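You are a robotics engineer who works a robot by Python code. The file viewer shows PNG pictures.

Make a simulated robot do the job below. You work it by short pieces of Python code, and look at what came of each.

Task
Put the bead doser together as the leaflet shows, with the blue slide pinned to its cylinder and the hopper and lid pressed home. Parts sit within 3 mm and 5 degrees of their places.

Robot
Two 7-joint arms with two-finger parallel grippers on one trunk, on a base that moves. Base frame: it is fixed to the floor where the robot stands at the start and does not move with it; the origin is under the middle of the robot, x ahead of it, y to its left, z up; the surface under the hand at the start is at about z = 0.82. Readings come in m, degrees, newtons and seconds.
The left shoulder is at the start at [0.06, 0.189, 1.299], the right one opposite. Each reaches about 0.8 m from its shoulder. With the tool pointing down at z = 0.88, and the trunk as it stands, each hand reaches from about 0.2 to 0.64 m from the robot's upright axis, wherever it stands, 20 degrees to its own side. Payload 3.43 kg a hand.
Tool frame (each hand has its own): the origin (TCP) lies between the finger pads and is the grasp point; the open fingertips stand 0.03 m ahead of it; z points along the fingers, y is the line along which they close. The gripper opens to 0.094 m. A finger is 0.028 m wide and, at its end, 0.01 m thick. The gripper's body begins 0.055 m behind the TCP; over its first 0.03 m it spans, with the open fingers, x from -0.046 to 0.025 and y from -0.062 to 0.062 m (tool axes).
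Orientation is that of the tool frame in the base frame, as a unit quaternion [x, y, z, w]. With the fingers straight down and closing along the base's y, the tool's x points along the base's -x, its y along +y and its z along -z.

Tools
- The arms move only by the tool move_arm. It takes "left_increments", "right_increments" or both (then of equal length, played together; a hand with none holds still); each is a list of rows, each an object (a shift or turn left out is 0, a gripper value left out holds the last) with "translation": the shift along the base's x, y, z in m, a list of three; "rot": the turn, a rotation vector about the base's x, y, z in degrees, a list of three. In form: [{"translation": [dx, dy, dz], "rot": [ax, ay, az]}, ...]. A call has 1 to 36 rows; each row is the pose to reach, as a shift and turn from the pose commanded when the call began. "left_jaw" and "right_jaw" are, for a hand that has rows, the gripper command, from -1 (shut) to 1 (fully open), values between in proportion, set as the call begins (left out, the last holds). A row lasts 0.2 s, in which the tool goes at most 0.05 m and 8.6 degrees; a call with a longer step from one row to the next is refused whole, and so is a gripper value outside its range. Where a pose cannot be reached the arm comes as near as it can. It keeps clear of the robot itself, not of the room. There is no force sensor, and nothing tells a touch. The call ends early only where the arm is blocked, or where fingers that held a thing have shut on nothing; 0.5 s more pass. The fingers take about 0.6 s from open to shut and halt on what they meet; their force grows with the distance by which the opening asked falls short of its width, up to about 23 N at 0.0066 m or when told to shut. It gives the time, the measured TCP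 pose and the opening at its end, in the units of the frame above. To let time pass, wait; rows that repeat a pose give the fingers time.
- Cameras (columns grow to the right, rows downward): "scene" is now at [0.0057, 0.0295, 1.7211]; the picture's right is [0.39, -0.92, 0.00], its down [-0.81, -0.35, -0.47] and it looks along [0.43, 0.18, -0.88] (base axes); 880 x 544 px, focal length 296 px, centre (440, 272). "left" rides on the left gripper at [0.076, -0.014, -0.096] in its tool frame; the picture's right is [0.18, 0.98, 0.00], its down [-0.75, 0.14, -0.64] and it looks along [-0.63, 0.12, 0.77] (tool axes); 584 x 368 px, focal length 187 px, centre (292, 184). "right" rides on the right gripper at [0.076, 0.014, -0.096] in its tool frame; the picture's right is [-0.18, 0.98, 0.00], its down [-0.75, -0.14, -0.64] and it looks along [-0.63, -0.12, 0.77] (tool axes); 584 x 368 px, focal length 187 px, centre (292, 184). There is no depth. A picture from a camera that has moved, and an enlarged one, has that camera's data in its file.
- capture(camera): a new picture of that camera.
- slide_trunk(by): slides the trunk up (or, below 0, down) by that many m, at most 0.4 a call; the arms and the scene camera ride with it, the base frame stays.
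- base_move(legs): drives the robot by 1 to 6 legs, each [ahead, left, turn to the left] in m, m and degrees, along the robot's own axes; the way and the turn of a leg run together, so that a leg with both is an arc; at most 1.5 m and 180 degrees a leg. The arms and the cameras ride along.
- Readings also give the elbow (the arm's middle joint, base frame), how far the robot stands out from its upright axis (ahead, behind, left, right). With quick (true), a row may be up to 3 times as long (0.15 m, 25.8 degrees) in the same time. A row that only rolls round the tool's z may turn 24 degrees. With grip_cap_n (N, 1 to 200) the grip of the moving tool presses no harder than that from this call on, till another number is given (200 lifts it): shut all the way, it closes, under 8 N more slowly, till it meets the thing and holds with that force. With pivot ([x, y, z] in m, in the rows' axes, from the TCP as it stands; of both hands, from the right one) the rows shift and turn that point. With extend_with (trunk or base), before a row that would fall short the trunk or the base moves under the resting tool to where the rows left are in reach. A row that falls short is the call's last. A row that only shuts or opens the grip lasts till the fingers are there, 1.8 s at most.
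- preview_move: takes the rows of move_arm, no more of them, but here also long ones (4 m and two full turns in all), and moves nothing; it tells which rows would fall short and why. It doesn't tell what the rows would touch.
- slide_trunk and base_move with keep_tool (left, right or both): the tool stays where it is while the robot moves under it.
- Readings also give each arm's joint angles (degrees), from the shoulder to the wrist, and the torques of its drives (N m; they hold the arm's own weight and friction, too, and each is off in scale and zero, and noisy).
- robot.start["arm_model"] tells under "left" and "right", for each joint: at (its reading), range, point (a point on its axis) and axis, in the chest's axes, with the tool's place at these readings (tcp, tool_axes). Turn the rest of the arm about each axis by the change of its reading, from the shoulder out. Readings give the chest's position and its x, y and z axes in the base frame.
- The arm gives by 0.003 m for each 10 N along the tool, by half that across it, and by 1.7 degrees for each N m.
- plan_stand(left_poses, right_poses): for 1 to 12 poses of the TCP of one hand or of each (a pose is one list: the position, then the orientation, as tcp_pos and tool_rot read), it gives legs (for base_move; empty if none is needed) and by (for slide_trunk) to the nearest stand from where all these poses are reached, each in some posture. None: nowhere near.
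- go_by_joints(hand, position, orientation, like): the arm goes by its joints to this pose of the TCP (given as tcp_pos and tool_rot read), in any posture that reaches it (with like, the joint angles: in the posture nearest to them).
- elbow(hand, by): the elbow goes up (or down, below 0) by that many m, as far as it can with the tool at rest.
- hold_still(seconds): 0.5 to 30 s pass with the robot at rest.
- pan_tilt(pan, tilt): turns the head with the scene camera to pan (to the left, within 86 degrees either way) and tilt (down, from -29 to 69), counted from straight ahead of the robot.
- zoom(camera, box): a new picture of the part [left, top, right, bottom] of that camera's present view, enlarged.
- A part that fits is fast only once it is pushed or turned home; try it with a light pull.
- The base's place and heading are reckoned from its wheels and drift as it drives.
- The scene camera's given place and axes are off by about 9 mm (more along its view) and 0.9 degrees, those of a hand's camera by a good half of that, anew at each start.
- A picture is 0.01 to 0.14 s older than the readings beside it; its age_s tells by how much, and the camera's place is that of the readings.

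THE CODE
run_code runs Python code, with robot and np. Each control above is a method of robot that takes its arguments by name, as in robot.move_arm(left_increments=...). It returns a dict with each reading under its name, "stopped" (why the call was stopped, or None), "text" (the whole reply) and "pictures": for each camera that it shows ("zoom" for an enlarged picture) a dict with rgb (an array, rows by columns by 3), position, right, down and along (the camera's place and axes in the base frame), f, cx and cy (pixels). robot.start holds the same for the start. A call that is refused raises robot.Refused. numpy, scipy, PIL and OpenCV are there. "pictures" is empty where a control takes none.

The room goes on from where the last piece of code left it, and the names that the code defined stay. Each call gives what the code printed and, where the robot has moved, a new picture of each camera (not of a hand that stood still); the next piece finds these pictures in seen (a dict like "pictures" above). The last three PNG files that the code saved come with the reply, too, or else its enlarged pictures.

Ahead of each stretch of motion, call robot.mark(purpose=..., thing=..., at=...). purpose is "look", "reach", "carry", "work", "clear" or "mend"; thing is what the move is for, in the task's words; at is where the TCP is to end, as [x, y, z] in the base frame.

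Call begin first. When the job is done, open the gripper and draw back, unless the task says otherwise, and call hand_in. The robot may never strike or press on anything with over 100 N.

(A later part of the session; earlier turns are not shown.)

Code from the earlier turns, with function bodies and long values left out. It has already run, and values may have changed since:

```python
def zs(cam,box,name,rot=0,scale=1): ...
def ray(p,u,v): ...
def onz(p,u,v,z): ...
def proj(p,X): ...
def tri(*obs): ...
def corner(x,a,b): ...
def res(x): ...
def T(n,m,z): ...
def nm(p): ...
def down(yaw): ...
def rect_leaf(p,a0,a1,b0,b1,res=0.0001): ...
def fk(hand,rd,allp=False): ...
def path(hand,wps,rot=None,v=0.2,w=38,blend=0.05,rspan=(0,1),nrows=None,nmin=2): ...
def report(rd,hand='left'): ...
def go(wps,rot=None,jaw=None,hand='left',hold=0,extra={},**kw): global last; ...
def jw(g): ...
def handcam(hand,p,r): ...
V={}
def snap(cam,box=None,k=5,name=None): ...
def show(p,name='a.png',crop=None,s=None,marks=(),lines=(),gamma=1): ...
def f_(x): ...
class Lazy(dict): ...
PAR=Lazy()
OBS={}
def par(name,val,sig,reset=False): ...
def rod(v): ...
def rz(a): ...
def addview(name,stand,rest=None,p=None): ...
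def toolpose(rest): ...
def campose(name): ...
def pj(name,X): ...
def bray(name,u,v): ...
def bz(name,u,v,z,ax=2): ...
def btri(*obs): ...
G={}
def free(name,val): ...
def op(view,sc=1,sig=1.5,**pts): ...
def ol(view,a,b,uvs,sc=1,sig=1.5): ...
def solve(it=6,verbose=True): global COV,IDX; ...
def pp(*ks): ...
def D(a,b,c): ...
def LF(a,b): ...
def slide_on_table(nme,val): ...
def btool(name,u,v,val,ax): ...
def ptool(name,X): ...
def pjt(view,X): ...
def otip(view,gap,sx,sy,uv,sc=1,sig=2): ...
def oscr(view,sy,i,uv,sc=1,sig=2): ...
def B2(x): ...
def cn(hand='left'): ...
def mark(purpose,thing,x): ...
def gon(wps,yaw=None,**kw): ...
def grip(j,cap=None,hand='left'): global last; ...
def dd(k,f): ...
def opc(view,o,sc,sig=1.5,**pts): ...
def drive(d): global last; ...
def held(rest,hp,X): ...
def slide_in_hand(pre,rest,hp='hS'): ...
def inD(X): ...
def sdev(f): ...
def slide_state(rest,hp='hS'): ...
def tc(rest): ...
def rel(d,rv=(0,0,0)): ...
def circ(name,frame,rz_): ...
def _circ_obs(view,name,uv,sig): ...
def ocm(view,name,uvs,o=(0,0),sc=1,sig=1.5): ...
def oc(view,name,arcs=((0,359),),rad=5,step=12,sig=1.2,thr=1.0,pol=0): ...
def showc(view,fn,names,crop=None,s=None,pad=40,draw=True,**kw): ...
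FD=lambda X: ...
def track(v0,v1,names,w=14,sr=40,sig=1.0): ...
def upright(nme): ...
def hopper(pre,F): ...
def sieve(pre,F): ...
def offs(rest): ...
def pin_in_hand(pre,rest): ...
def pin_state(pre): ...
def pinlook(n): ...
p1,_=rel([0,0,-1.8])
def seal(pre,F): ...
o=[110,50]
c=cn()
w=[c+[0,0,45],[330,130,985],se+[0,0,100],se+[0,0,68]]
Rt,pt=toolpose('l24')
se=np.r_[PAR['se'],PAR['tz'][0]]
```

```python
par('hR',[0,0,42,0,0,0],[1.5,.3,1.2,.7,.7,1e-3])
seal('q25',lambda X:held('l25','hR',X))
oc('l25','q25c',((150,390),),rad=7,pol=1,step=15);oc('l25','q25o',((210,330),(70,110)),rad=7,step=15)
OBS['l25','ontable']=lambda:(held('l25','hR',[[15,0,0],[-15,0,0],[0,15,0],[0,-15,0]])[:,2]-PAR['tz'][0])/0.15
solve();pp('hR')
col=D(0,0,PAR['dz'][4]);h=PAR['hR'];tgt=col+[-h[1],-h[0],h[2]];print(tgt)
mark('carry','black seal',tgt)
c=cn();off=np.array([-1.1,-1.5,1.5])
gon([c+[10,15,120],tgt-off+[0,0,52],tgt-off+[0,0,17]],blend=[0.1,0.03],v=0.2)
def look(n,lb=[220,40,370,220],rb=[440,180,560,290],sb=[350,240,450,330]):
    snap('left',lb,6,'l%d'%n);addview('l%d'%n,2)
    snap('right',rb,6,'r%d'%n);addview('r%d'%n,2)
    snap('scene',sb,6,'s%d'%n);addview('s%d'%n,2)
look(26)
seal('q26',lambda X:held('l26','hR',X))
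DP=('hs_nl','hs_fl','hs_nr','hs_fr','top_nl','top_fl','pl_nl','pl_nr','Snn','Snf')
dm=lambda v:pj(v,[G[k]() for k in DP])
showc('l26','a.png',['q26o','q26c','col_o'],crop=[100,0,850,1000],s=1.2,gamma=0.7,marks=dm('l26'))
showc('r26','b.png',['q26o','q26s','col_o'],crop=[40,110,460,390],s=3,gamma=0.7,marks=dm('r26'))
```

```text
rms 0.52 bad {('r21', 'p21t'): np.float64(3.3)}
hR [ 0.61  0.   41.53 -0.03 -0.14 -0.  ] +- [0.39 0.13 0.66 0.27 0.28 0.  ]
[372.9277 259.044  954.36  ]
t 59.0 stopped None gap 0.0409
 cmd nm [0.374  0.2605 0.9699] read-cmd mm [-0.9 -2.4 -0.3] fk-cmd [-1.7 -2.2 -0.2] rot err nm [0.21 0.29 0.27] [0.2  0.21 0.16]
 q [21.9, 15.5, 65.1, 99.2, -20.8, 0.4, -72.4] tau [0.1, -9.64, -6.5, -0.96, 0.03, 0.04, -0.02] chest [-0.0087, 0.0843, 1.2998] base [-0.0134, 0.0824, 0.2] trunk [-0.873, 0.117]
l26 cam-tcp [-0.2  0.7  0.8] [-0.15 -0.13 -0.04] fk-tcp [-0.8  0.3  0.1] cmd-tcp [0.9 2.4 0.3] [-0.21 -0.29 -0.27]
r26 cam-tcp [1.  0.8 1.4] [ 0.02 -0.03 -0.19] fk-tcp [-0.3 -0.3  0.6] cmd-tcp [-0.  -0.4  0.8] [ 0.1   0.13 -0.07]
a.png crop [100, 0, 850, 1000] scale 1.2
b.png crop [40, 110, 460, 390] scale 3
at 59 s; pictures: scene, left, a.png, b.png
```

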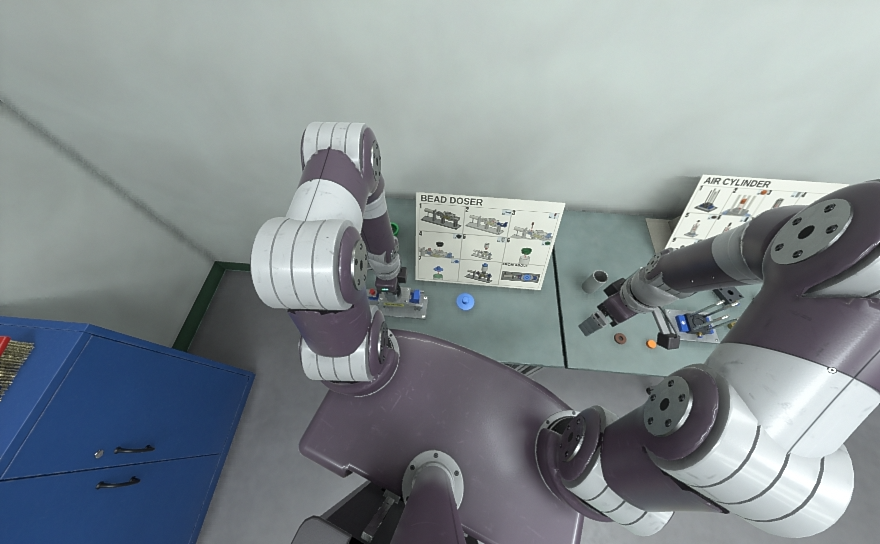

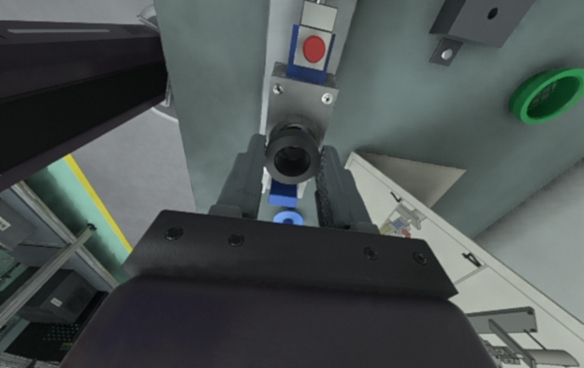

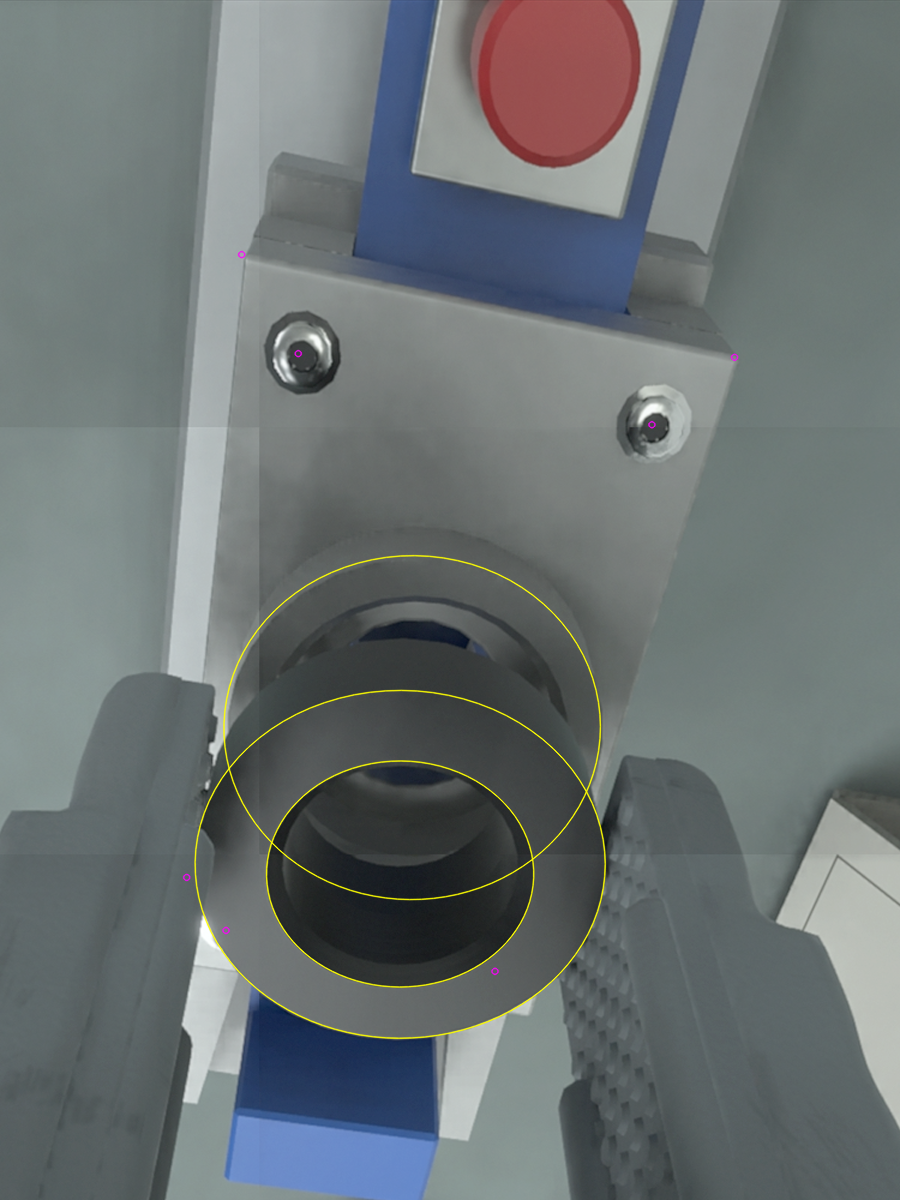

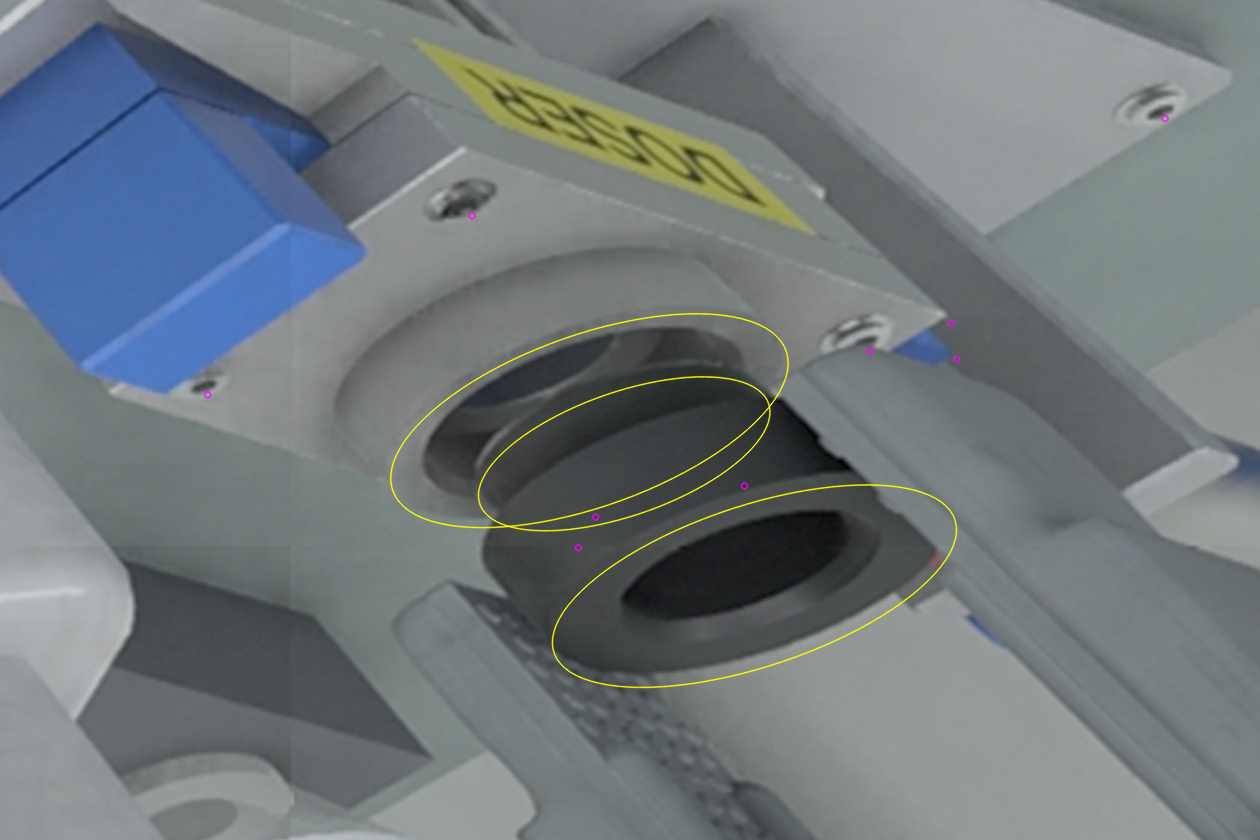

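```python
opc('l26',[100,0],1.2,hs_nl=(302.5,356.5),hs_fl=(654,428),top_nl=(244.5,258),top_fl=(737,361),g00=(833,799))
opc('r26',[40,110],3,sig=.7,pl_nl=(1158,111),hs_nr=(467,206),hs_fr=(203,386),hs_nl=(863,341),top_nr=(464,146),top_nl=(944,314))
solve(verbose=False)
oc('l26','col_c',((50,130),),rad=4,pol=1);oc('l26','q26c',((180,360),),rad=4,pol=1,step=20);oc('l26','q26o',((220,320),),rad=4,step=20)
oc('r26','q26c',((210,320),),rad=2,pol=1,step=20);oc('r26','q26o',((60,130),),rad=2,step=20)
solve()
def axis_state(rest,hp,z0,zs=(0,20)):
    for z in zs: print(z,*sdev(lambda:inD(held(rest,hp,[0,0,z]))-[0,0,z0()]))
axis_state('l26','hR',lambda:PAR['dz'][4]);tc('l26')
```

```text
rms 0.51 bad {('r21', 'p21t'): np.float64(3.3)}
0 [-1.43 -1.59 15.51] [0.12 0.15 0.41]
20 [-1.33 -1.56 35.51] [0.11 0.12 0.41]
l26 true [371.74 257.44 969.87] true-cmd [-2.29 -3.1   0.01] [0.12 0.25 0.36]
at 59 s; pictures: none, as the robot has not moved
```

```python
p1,_=rel([1.3,1.8,-3.5]);p2,_=rel([1.3,1.8,-17.5])
gon([p1,p2],v=0.022,blend=0.002)
look(27)
track('l26','l27',['hs_nl','hs_fl','top_nl','top_fl','g00'],w=22,sig=2);track('r26','r27',['hs_nr','hs_fr','pl_nl','top_nr'],w=8,sr=12,sig=.7);solve()
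seal('q27',lambda X:held('l27','hR',X))
axis_state('l27','hR',lambda:PAR['dz'][4]);tc('l27')
showc('l27','a.png',['q27o','q27c','col_o'],crop=[100,0,850,1000],s=1.0,gamma=0.7,marks=dm('l27'))
showc('r27','b.png',['q27o','q27u','col_o'],crop=[40,110,460,390],s=3,gamma=0.7,marks=dm('r27'))
```

```text
t 60.5 stopped None gap 0.0409
 cmd nm [0.3753 0.2624 0.9524] read-cmd mm [-0.6 -2.3  1.3] fk-cmd [-1.4 -2.   3.6] rot err nm [0.09 0.07 0.11] [ 0.14 -0.12  0.16]
 q [22.6, 16.8, 68.9, 94.1, -21.4, 0.1, -72.5] tau [0.49, -8.36, -5.97, -0.64, -0.03, 0.02, -0.04] chest [-0.0099, 0.0829, 1.3011] base [-0.0134, 0.0824, 0.2] trunk [-0.873, 0.117]
l27 cam-tcp [-0.5  0.9  1.9] [-0.1  -0.09  0.06] fk-tcp [-0.9  0.3  2.3] cmd-tcp [ 0.6  2.3 -1.3] [-0.09 -0.07 -0.11]
r27 cam-tcp [ 1.   2.3 -0.7] [ 0.08 -0.02 -0.17] fk-tcp [-0.7  0.3  1.1] cmd-tcp [-0.   1.5 -0.3] [ 0.09  0.24 -0.07]
tracked ['hs_nl', 'hs_fl', 'top_nl', 'top_fl', 'g00']
tracked ['hs_nr', 'hs_fr', 'pl_nl', 'top_nr']
rms 0.51 bad {('r21', 'p21t'): np.float64(3.2)}
0 [0.12 0.46 0.39] [0.16 0.25 0.64]
20 [ 0.13  0.51 20.39] [0.15 0.23 0.64]
l27 true [373.12 259.57 954.74] true-cmd [-2.19 -2.78  2.38] [0.06 0.03 0.29]
a.png crop [100, 0, 850, 1000] scale 1.0
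b.png crop [40, 110, 460, 390] scale 3
at 60 s; pictures: scene, left, a.png, b.png
```

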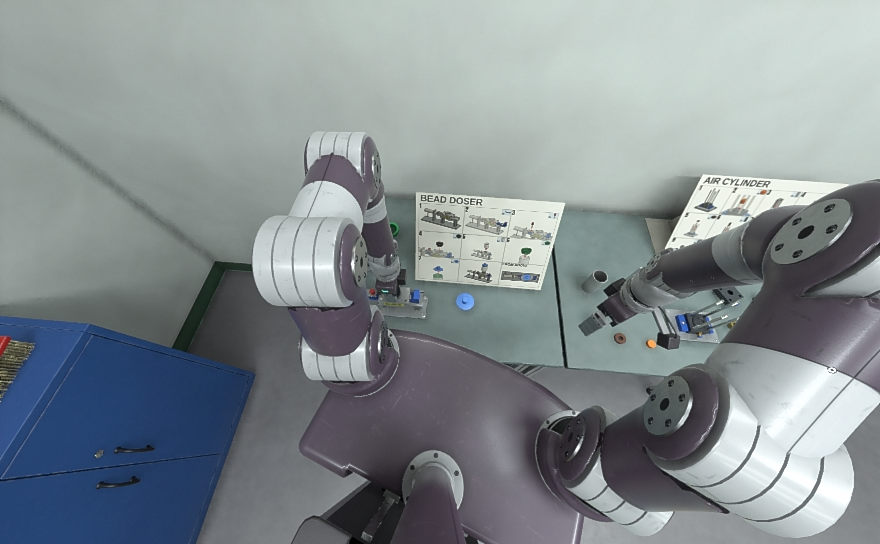

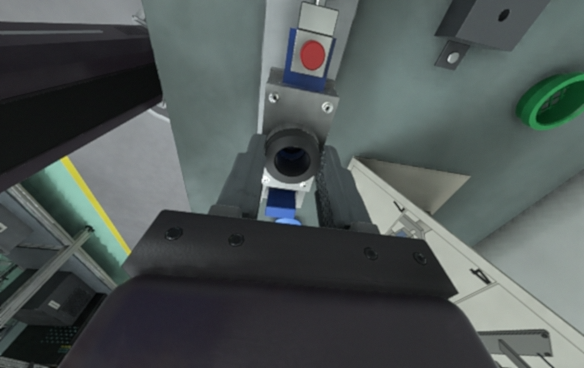

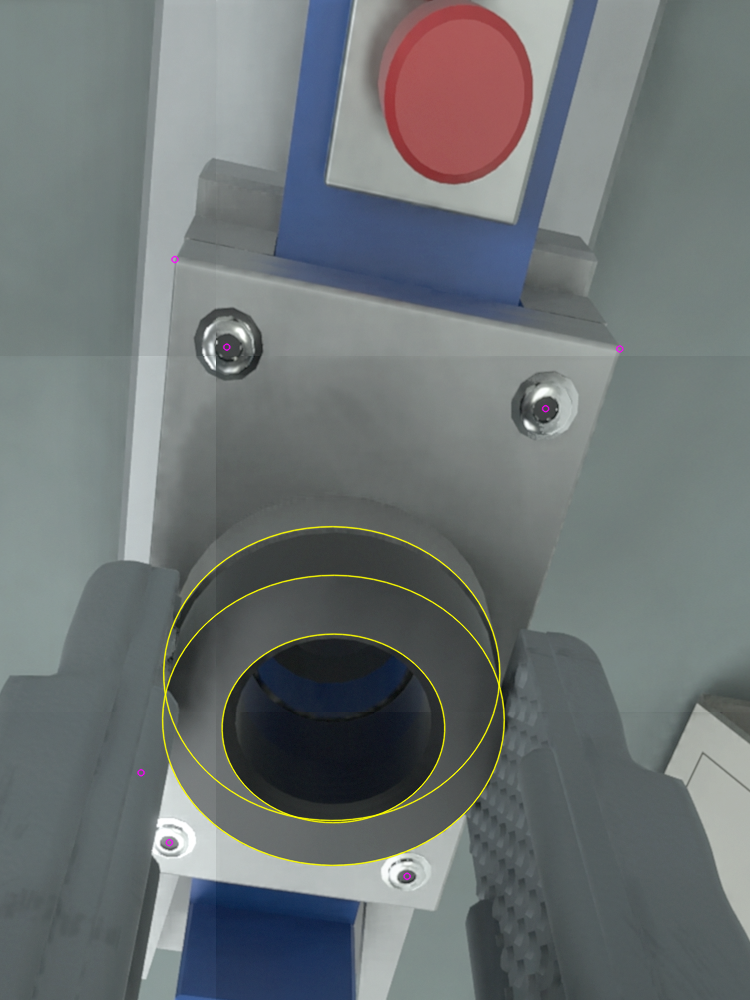

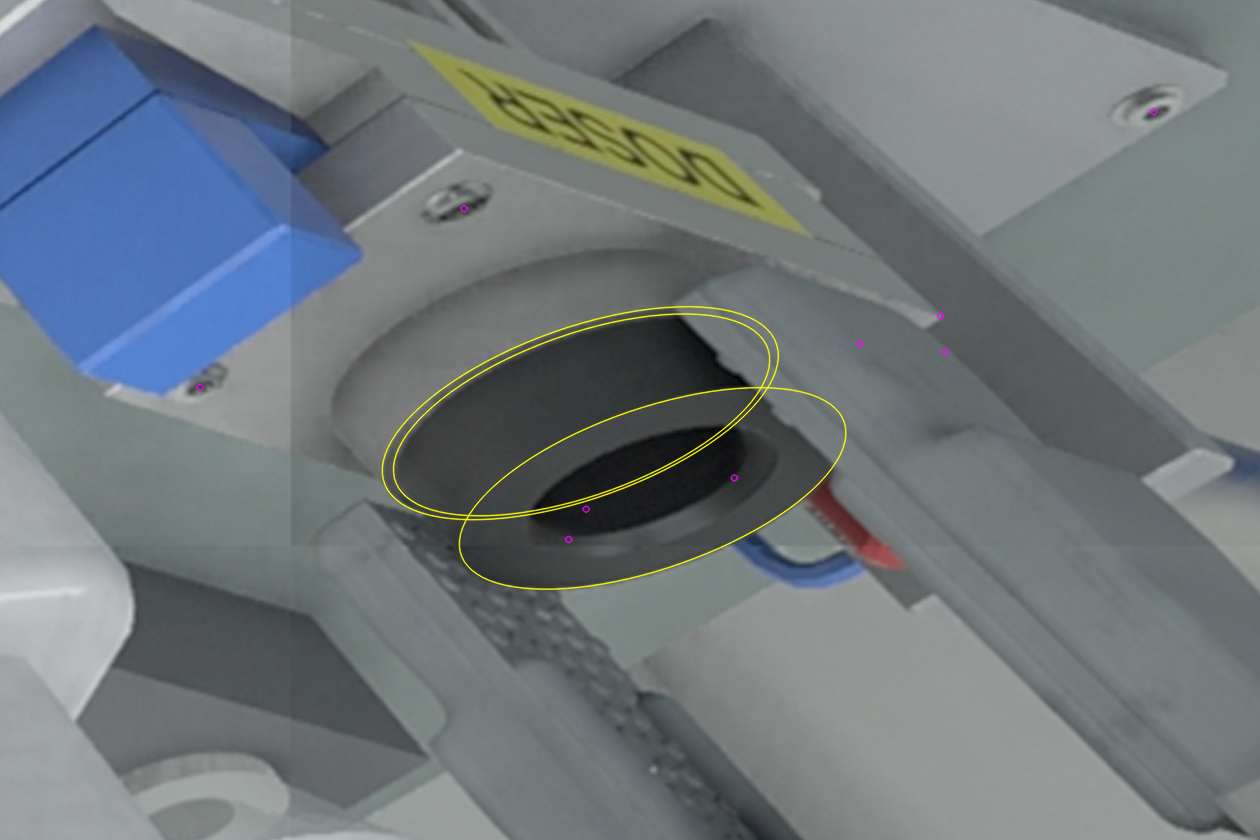

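```python
mark('clear','black seal',cn()+[0,0,40])
grip(jw(0.062))
snap('left',[220,40,370,220],6,'l28');addview('l28',2)
gp=PAR['hop']+[0,0,-28];off=np.array([-0.8,-1.6,0])
mark('reach','hopper',gp)
c=cn()
gon([c+[0,0,52],gp-off+[0,0,105],gp-off],blend=[0.035,0.04],jaw=jw(0.082),v=0.18)
p=snap('left',[60,0,520,260],4,'l29');addview('l29',2)
showc('l29','a.png',['hopo','hopi','hops'],crop=[500,250,1400,950],s=1.5,gamma=0.9)
show(p,'b.png',[0,400,600,1040],1.5,marks=dm('l29'))
```

```text
t 61.3 stopped None gap 0.062
 cmd nm [0.3753 0.2624 0.9524] read-cmd mm [-1.1 -0.6  0.3] fk-cmd [-1.7 -0.4  2.2] rot err nm [0.09 0.07 0.11] [0.14 0.1  0.06]
 q [22.6, 16.7, 69.6, 93.6, -21.5, 0.2, -72.5] tau [-0.27, -9.57, -6.59, -1.27, 0.07, 0.09, 0.0] chest [-0.0089, 0.085, 1.3016] base [-0.0134, 0.0824, 0.2] trunk [-0.873, 0.117]
l28 cam-tcp [ 0.5 -0.1  1. ] [-0.06  0.04  0.11] fk-tcp [-0.6  0.2  1.8] cmd-tcp [ 1.1  0.6 -0.3] [-0.09 -0.07 -0.11]
t 64.8 stopped None gap 0.082
 cmd nm [0.5222 0.4342 0.9089] read-cmd mm [-0.8  0.  -0.5] fk-cmd [-1.2 -0.8  0.3] rot err nm [0.19 0.13 0.2 ] [0.12 0.09 0.18]
 q [44.3, 76.4, -7.1, 92.7, -0.3, 18.0, -115.3] tau [0.5, -17.22, -7.89, -2.74, 0.02, 0.09, -0.06] chest [-0.0086, 0.0854, 1.2995] base [-0.0134, 0.0824, 0.2] trunk [-0.873, 0.117]
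l29 cam-tcp [ 0.3 -1.4  2.3] [-0.25 -0.04  0.01] fk-tcp [-0.5 -0.8  0.8] cmd-tcp [ 0.8 -0.   0.5] [-0.19 -0.13 -0.2 ]
a.png crop [500, 250, 1400, 950] scale 1.5
b.png crop [0, 400, 600, 1040] scale 1.5
at 65 s; pictures: scene, left, a.png, b.png
```

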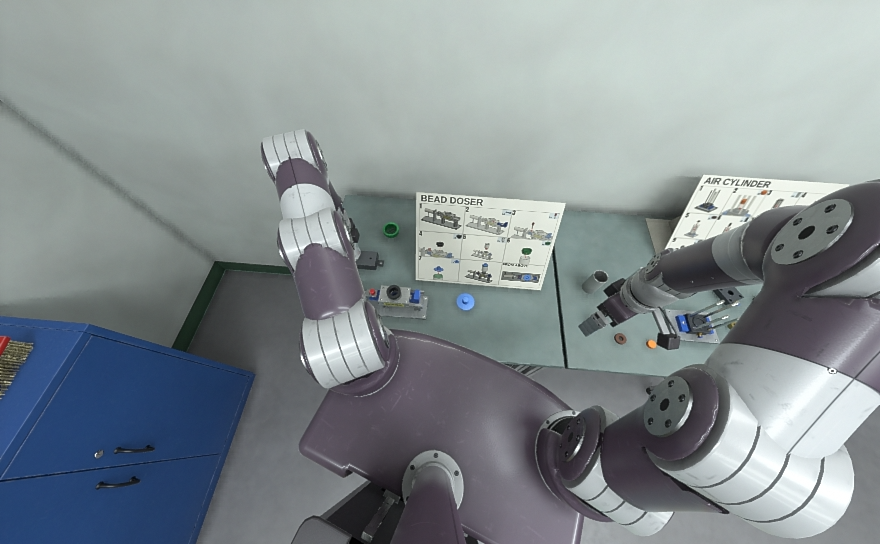

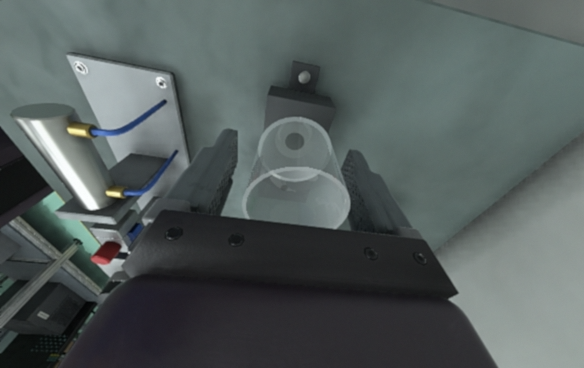

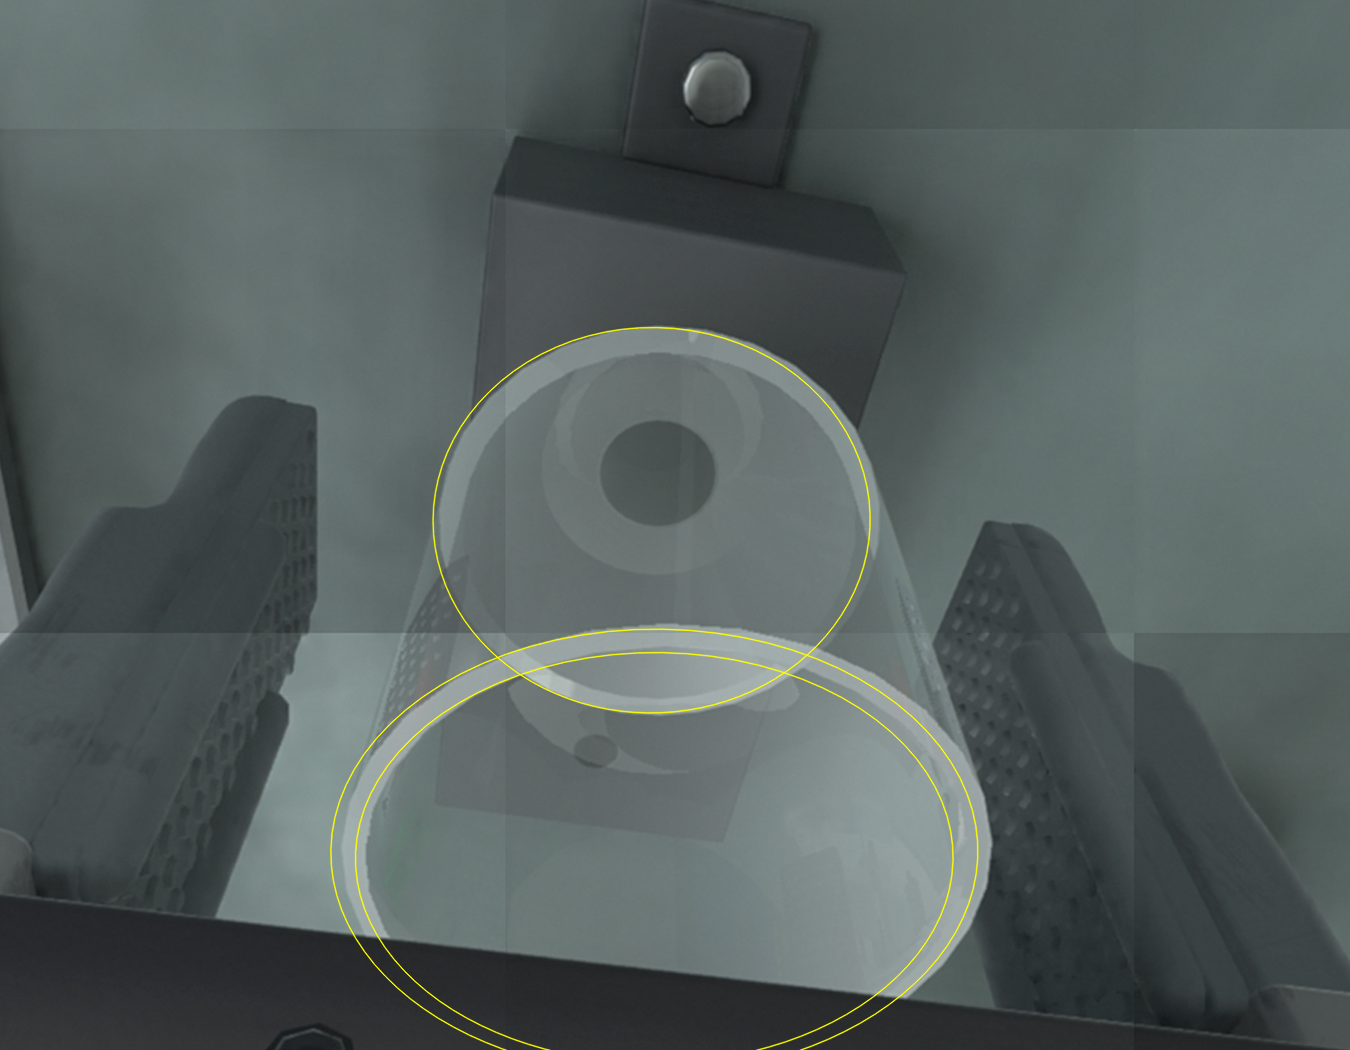

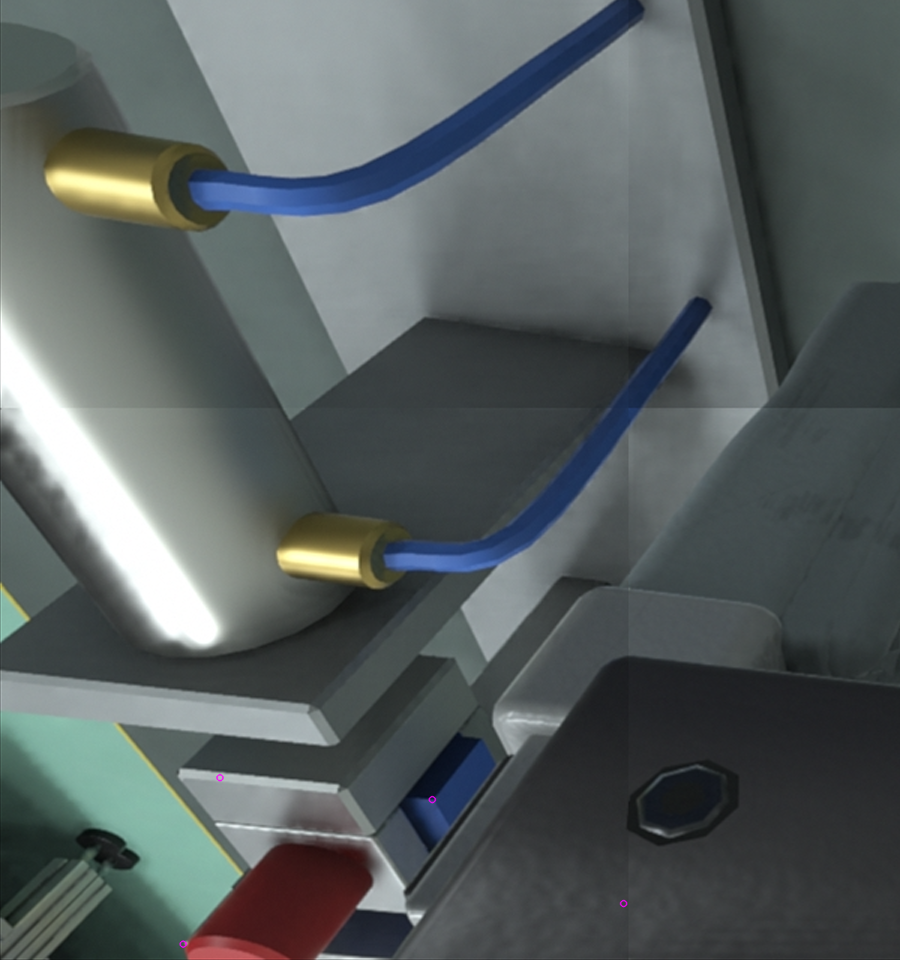

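```python
par('hd2',[8.7,-82,17.5,11.8,-100],[1,3,1,.5,5])
def hopper(pre,F):
    circ(pre+'o',F,lambda:(PAR['hd'][0],0));circ(pre+'i',F,lambda:(PAR['hd'][1],0));circ(pre+'s',F,lambda:(PAR['hd'][0],PAR['hd'][2]))
    circ(pre+'b',F,lambda:PAR['hd2'][[0,1]]);circ(pre+'f',F,lambda:PAR['hd2'][[2,1]]);circ(pre+'n',F,lambda:PAR['hd2'][[3,4]])
    circ(pre+'g',F,lambda:(PAR['hd2'][2],(PAR['ho_nr'][2]+PAR['ho_fr'][2])/2-PAR['hop'][2]))
hopper('hop',upright('hop'))
o=[500,250]
ocm('l29','hopo',[(342,850),(420,700),(665,624),(900,690),(991,845),(945,960)],o,1.5,2)
ocm('l29','hops',[(439,520),(500,386),(655,327),(800,370),(876,520),(660,714)],o,1.5,2)
ocm('l29','hopb',[(600,473),(658,421),(716,473),(658,526)],o,1.5,1.5)
ocm('l18','hopb',[(597,345),(690,222),(767,315),(670,430)],[900,0],1.5,2)
ocm('l18','hopf',[(515,345),(700,112),(846,290),(660,521)],[900,0],1.5,2)
opc('l29',o,1.5,hl=(717,89))
solve(verbose=False);oc('l29','hopo',((0,180),),rad=4,pol=-1);oc('l29','hops',((20,160),),rad=4,pol=-1);solve()
pp('hop','hd','hd2');Rt,pt=toolpose('l29');d=Rt.T@(PAR['hop']-pt);print(d);tc('l29')
gon([cn()+[d[1],d[0],0]],nrows=1,hold=2,jaw=-1)
p=snap('left',[200,50,390,235],5,'l30');addview('l30',2)
par('hH',[0,0,d[2],0,0,0],[1.5,.3,1,1,1,1e-3]);hopper('h30',lambda X:held('l30','hH',X))
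showc('l30','a.png',['h30o','h30s','h30b'],s=1.4,pad=120,gamma=0.9)
```

```text
rms 0.51 bad {('r21', 'p21t'): np.float64(3.2)}
hop [521.62 432.75 936.82] +- [0.73 0.68 0.63]
hd [ 29.02  26.86 -61.37] +- [0.1  0.15 0.4 ]
hd2 [   8.61  -80.96   16.99   11.8  -100.  ] +- [0.11 0.57 0.15 0.5  5.  ]
[  0.4709   2.0933 -27.4066]
l29 true [519.48 432.28 909.42] true-cmd [-2.72 -1.95  0.51] [0.05 0.1  0.32]
t 65.5 stopped None gap 0.0574
 cmd nm [0.5243 0.4347 0.9089] read-cmd mm [ 0.3  0.5 -0.3] fk-cmd [-0.5 -0.   0.6] rot err nm [-0.02  0.41  0.11] [0.03 0.27 0.17]
 q [44.3, 76.8, -7.4, 91.8, -0.3, 19.0, -115.3] tau [0.5, -17.07, -7.98, -2.83, 0.04, 0.05, -0.04] chest [-0.0085, 0.0854, 1.2995] base [-0.0134, 0.0824, 0.2] trunk [-0.873, 0.117]
l30 cam-tcp [-0.4 -0.9  2.9] [-0.13 -0.05  0.1 ] fk-tcp [-0.8 -0.5  0.9] cmd-tcp [-0.3 -0.5  0.3] [ 0.02 -0.41 -0.11]
a.png crop [69, 214, 850, 925] scale 1.4
at 66 s; pictures: scene, left, a.png
```

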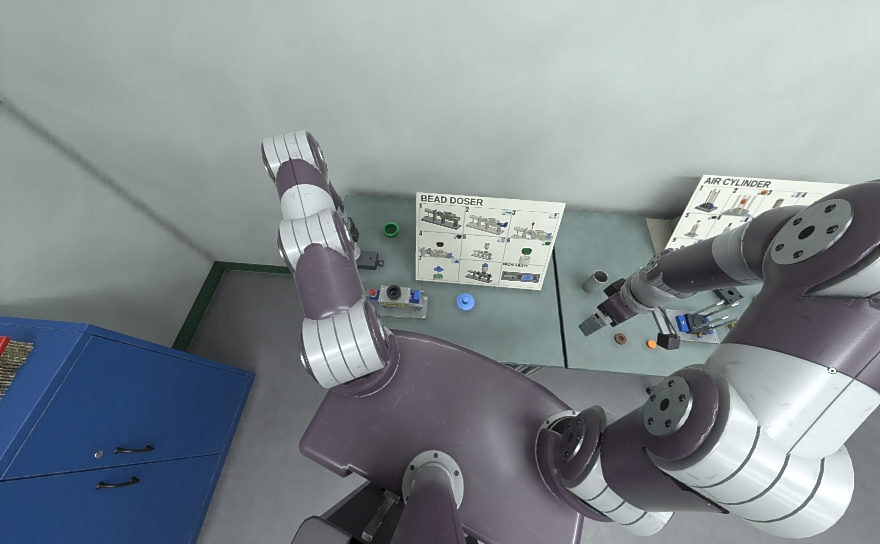

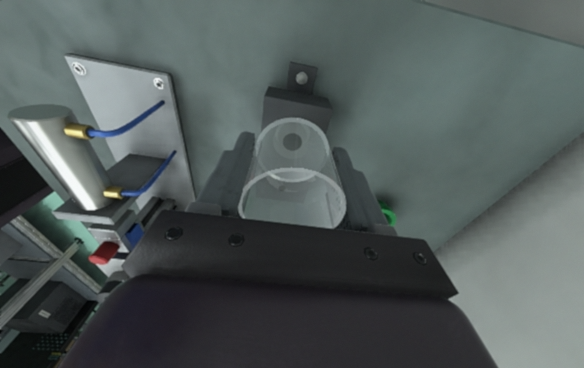

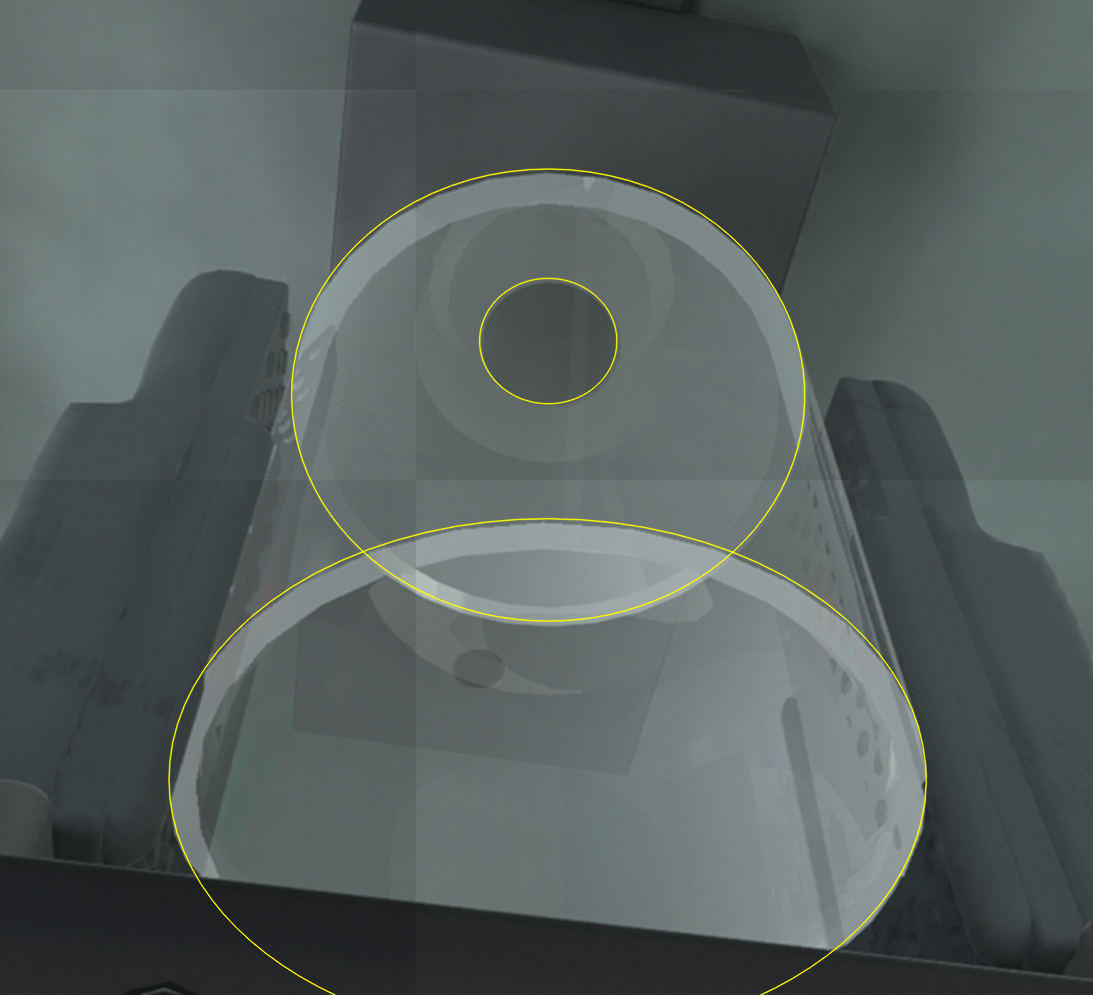

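```python
tgt=D(0,0,PAR['dz'][4]+22)+[0,0.4,57.9];off=np.array([-2.2,-1.8,0.5])
mark('carry','hopper',tgt)
c=cn()
gon([c+[0,0,135],tgt-off+[0,0,55],tgt-off+[0,0,27]],blend=[0.09,0.025],v=0.18)
look(31,lb=[200,20,390,235])
hopper('h31',lambda X:held('l31','hH',X))
par('sp',[0,0,0.2],[.4,.4,.4]);seal('sD',lambda X:FD(X+PAR['sp']+[0,0,PAR['dz'][4]]))
showc('l31','a.png',['h31o','h31s','h31b','sDo'],crop=[200,0,1000,1250],s=1.0,gamma=0.8,marks=dm('l31'))
showc('r31','b.png',['h31s','sDo'],crop=[40,110,560,500],s=2.7,gamma=0.7,marks=dm('r31'),draw=False)
```

```text
t 68.6 stopped None gap 0.0574
 cmd nm [0.3752 0.2619 1.0191] read-cmd mm [-1.9  1.4 -0.5] fk-cmd [-1.6 -1.1  0.5] rot err nm [-0.02  0.41  0.11] [0.06 0.42 0.16]
 q [22.7, 39.6, 9.6, 138.4, 0.2, -7.2, -94.2] tau [-0.39, -11.8, -5.05, -0.41, 0.1, 0.12, -0.08] chest [-0.0086, 0.0837, 1.297] base [-0.0134, 0.0824, 0.2] trunk [-0.873, 0.117]
l31 cam-tcp [ 3.1 -0.3  1.5] [-0.04 -0.11  0.1 ] fk-tcp [ 0.2 -2.5  1.1] cmd-tcp [ 1.9 -1.4  0.5] [ 0.02 -0.41 -0.11]
r31 cam-tcp [ 0.9  0.5 -2.3] [ 0.1  -0.06 -0.11] fk-tcp [ 0.3 -0.7 -0.2] cmd-tcp [ 0.6 -0.4 -1.3] [ 0.09  0.24 -0.07]
a.png crop [200, 0, 1000, 1250] scale 1.0
b.png crop [40, 110, 560, 500] scale 2.7
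at 69 s; pictures: scene, left, a.png, b.png
```

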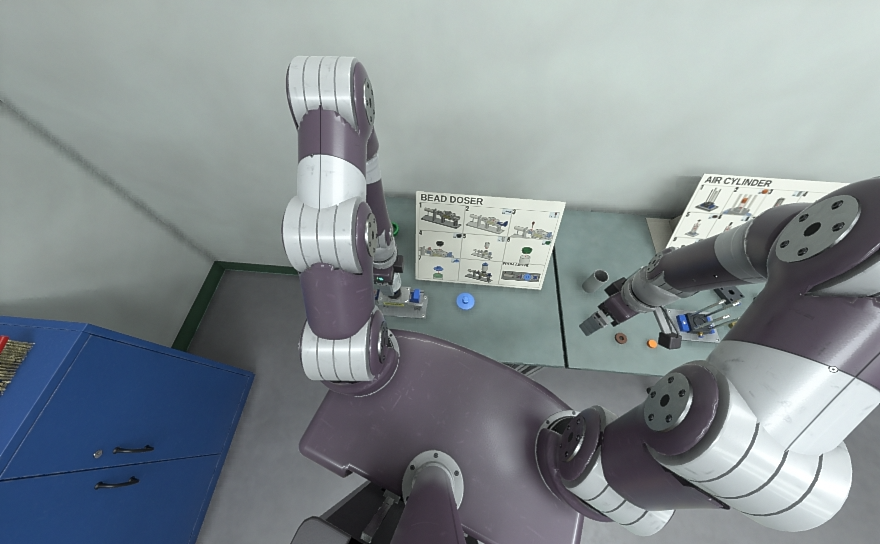

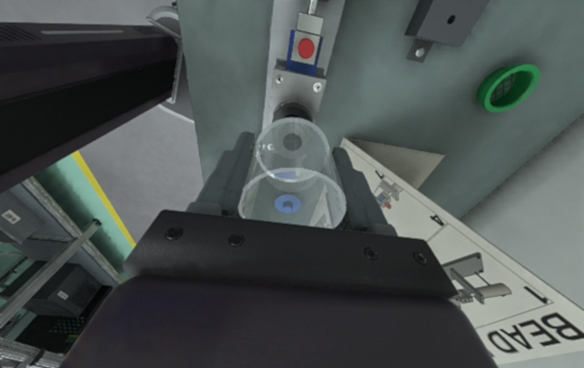

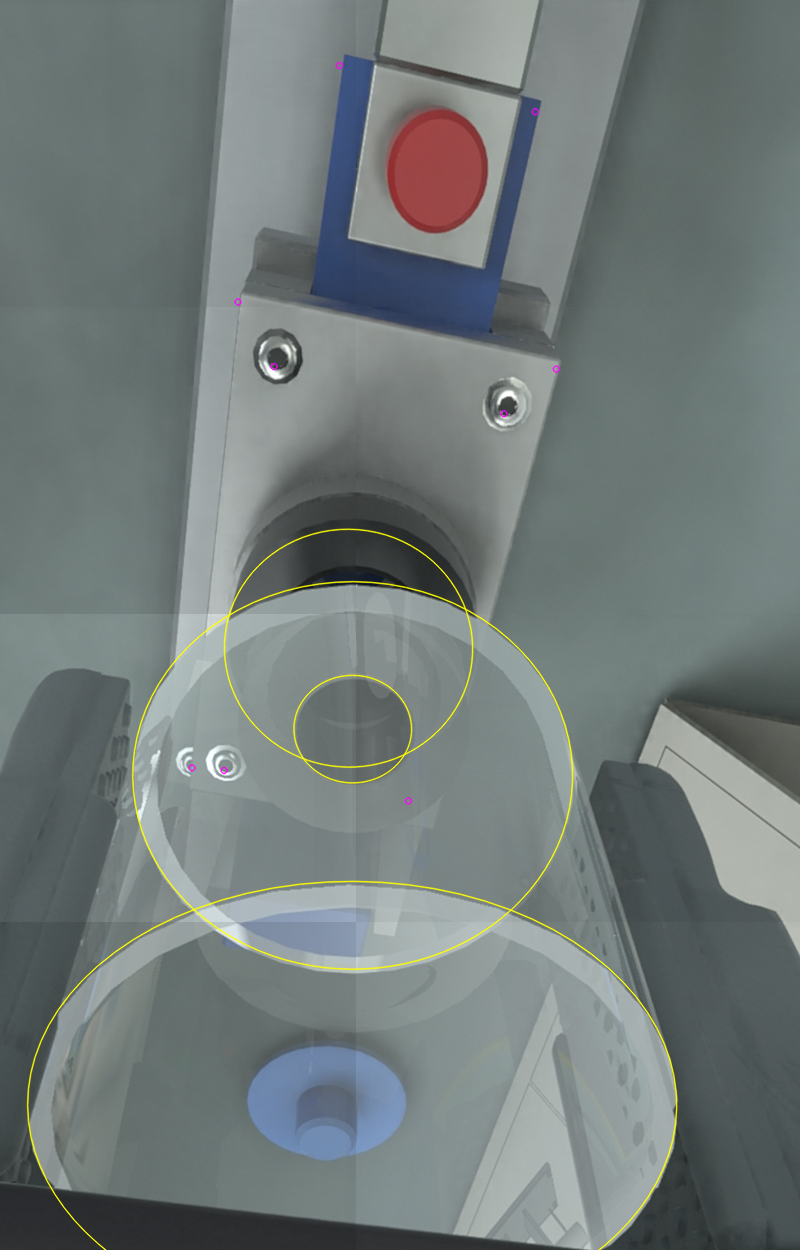

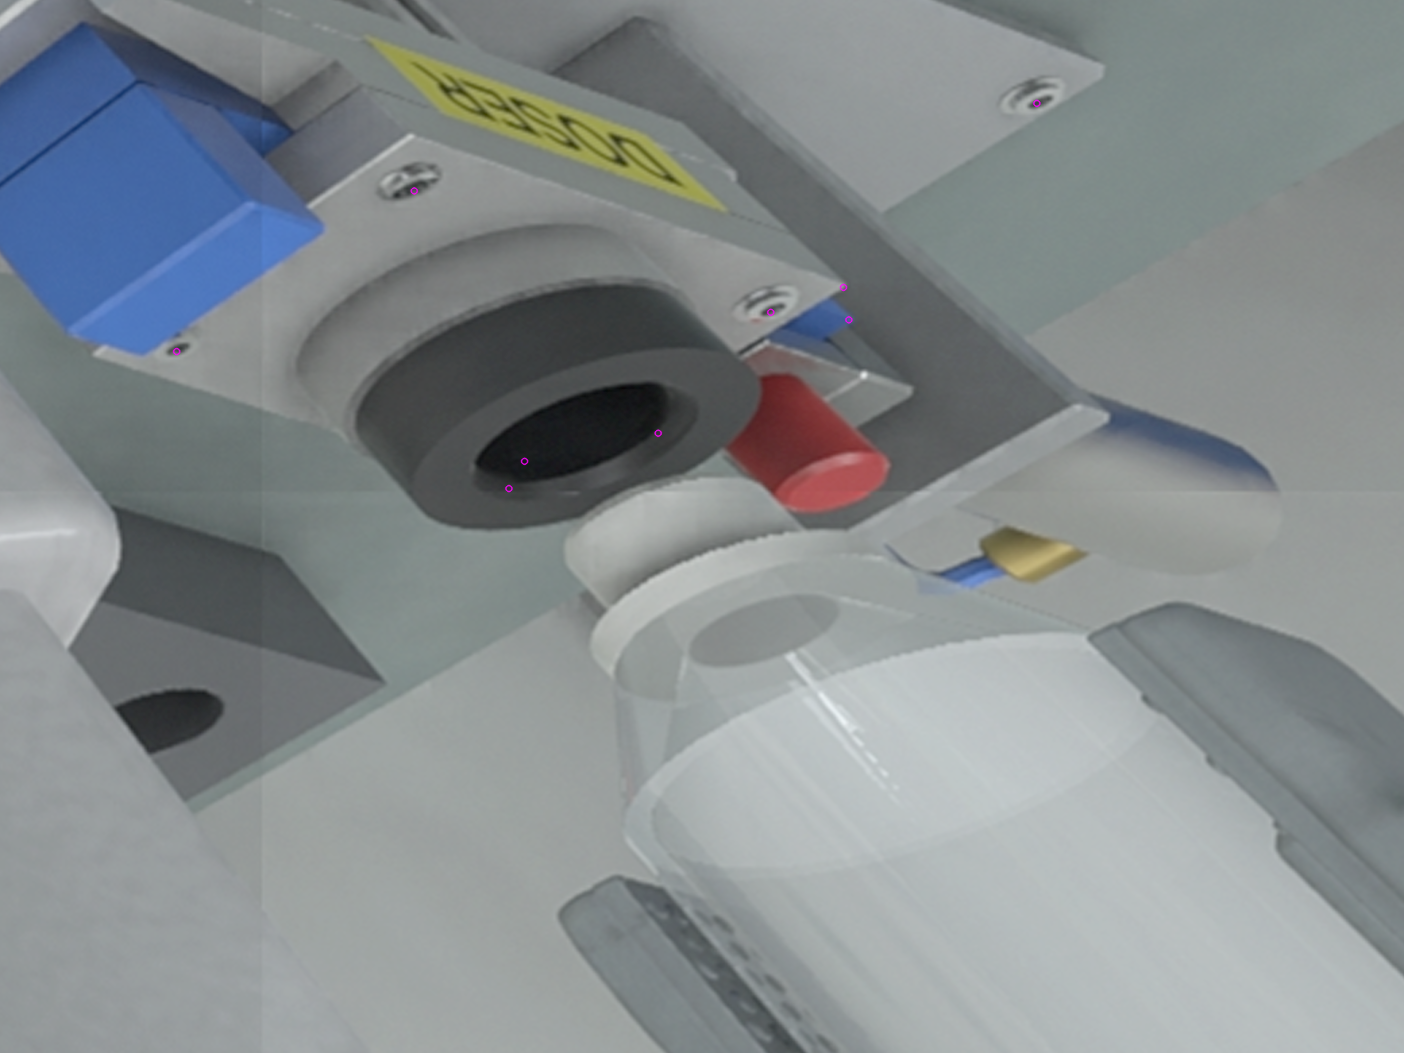

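```python
opc('l31',[200,0],1,hs_nl=(277.5,358),hs_fl=(507.5,405),top_nl=(241,293),top_fl=(560.5,361),g00=(664,703),knob=(324.5,1142),Snn=(344,55),Snf=(541,101))
track('r26','r31',['hs_nr','hs_fr','pl_nl','top_nr','top_nl'],w=8,sr=12,sig=.7)
opc('r31',[40,110],2.7,sig=.7,hs_nl=(771,310))
solve(verbose=False)
for rad in (6,3):
    oc('l31','h31o',((20,160),),rad=rad,pol=-1);oc('l31','h31s',((20,160),(250,290)),rad=rad,pol=-1);oc('l31','h31b',((180,360),),rad=rad,pol=1,step=30,thr=0.4)
    oc('r31','sDo',((0,70),(200,300)),rad=2,step=18);oc('r31','sDc',((220,320),),rad=2,pol=1,step=20);oc('l31','sDo',((50,130),),rad=3,pol=-1);oc('l31','sDc',((80,120),),rad=3,pol=1)
    oc('r31','h31b',rad=3,pol=1,step=30);oc('r31','h31s',((200,330),),rad=3,pol=-1,step=20);oc('r31','h31g',((220,330),),rad=3,pol=-1,step=20)
    solve(verbose=False)
ocm('r31','h31n',[(565,552),(590,513),(650,487),(720,477),(755,484)],[40,110],2.7,1)
solve();pp('hH','sp','hd','hd2','sed')
def hop_state(rest,hp='hH'):
    zf=(PAR['ho_nr'][2]+PAR['ho_fr'][2])/2-PAR['hop'][2]
    for z in (PAR['hd2'][4],zf,0): print(round(z,1),*sdev(lambda:inD(held(rest,hp,[0,0,z]))-PAR['sp']-[0,0,PAR['dz'][4]+PAR['sed'][2]]))
hop_state('l31');tc('l31')
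showc('r31','b.png',['h31s','h31b','h31g','h31n','sDo','sDc'],crop=[140,180,500,460],s=3.5,gamma=0.7)
```

```text
tracked ['hs_nr', 'hs_fr', 'pl_nl', 'top_nr', 'top_nl']
rms 0.51 bad {('r21', 'p21t'): np.float64(3.2)}
hH [ -0.14   0.11 -27.73  -0.09  -0.03  -0.  ] +- [0.32 0.11 0.53 0.07 0.11 0.  ]
sp [-0.15  0.44  0.4 ] +- [0.21 0.14 0.29]
hd [ 28.98  26.83 -61.04] +- [0.07 0.14 0.25]
hd2 [  8.48 -81.    16.95  11.45 -98.29] +- [0.07 0.27 0.14 0.25 0.36]
sed [20.9  13.66 21.96 10.   15.7  12.12 19.75] +- [0.05 0.03 0.28 0.36 0.36 0.17 0.37]
-98.3 [ 0.41  0.36 13.89] [0.22 0.14 0.29]
-85.2 [ 0.46  0.37 26.99] [0.22 0.14 0.29]
0 [  0.8    0.45 112.18] [0.28 0.22 0.29]
l31 true [ 373.37  260.75 1019.42] true-cmd [-1.83 -1.14  0.28] [-0.03  0.32  0.27]
b.png crop [140, 180, 500, 460] scale 3.5
at 69 s; pictures: b.png
```

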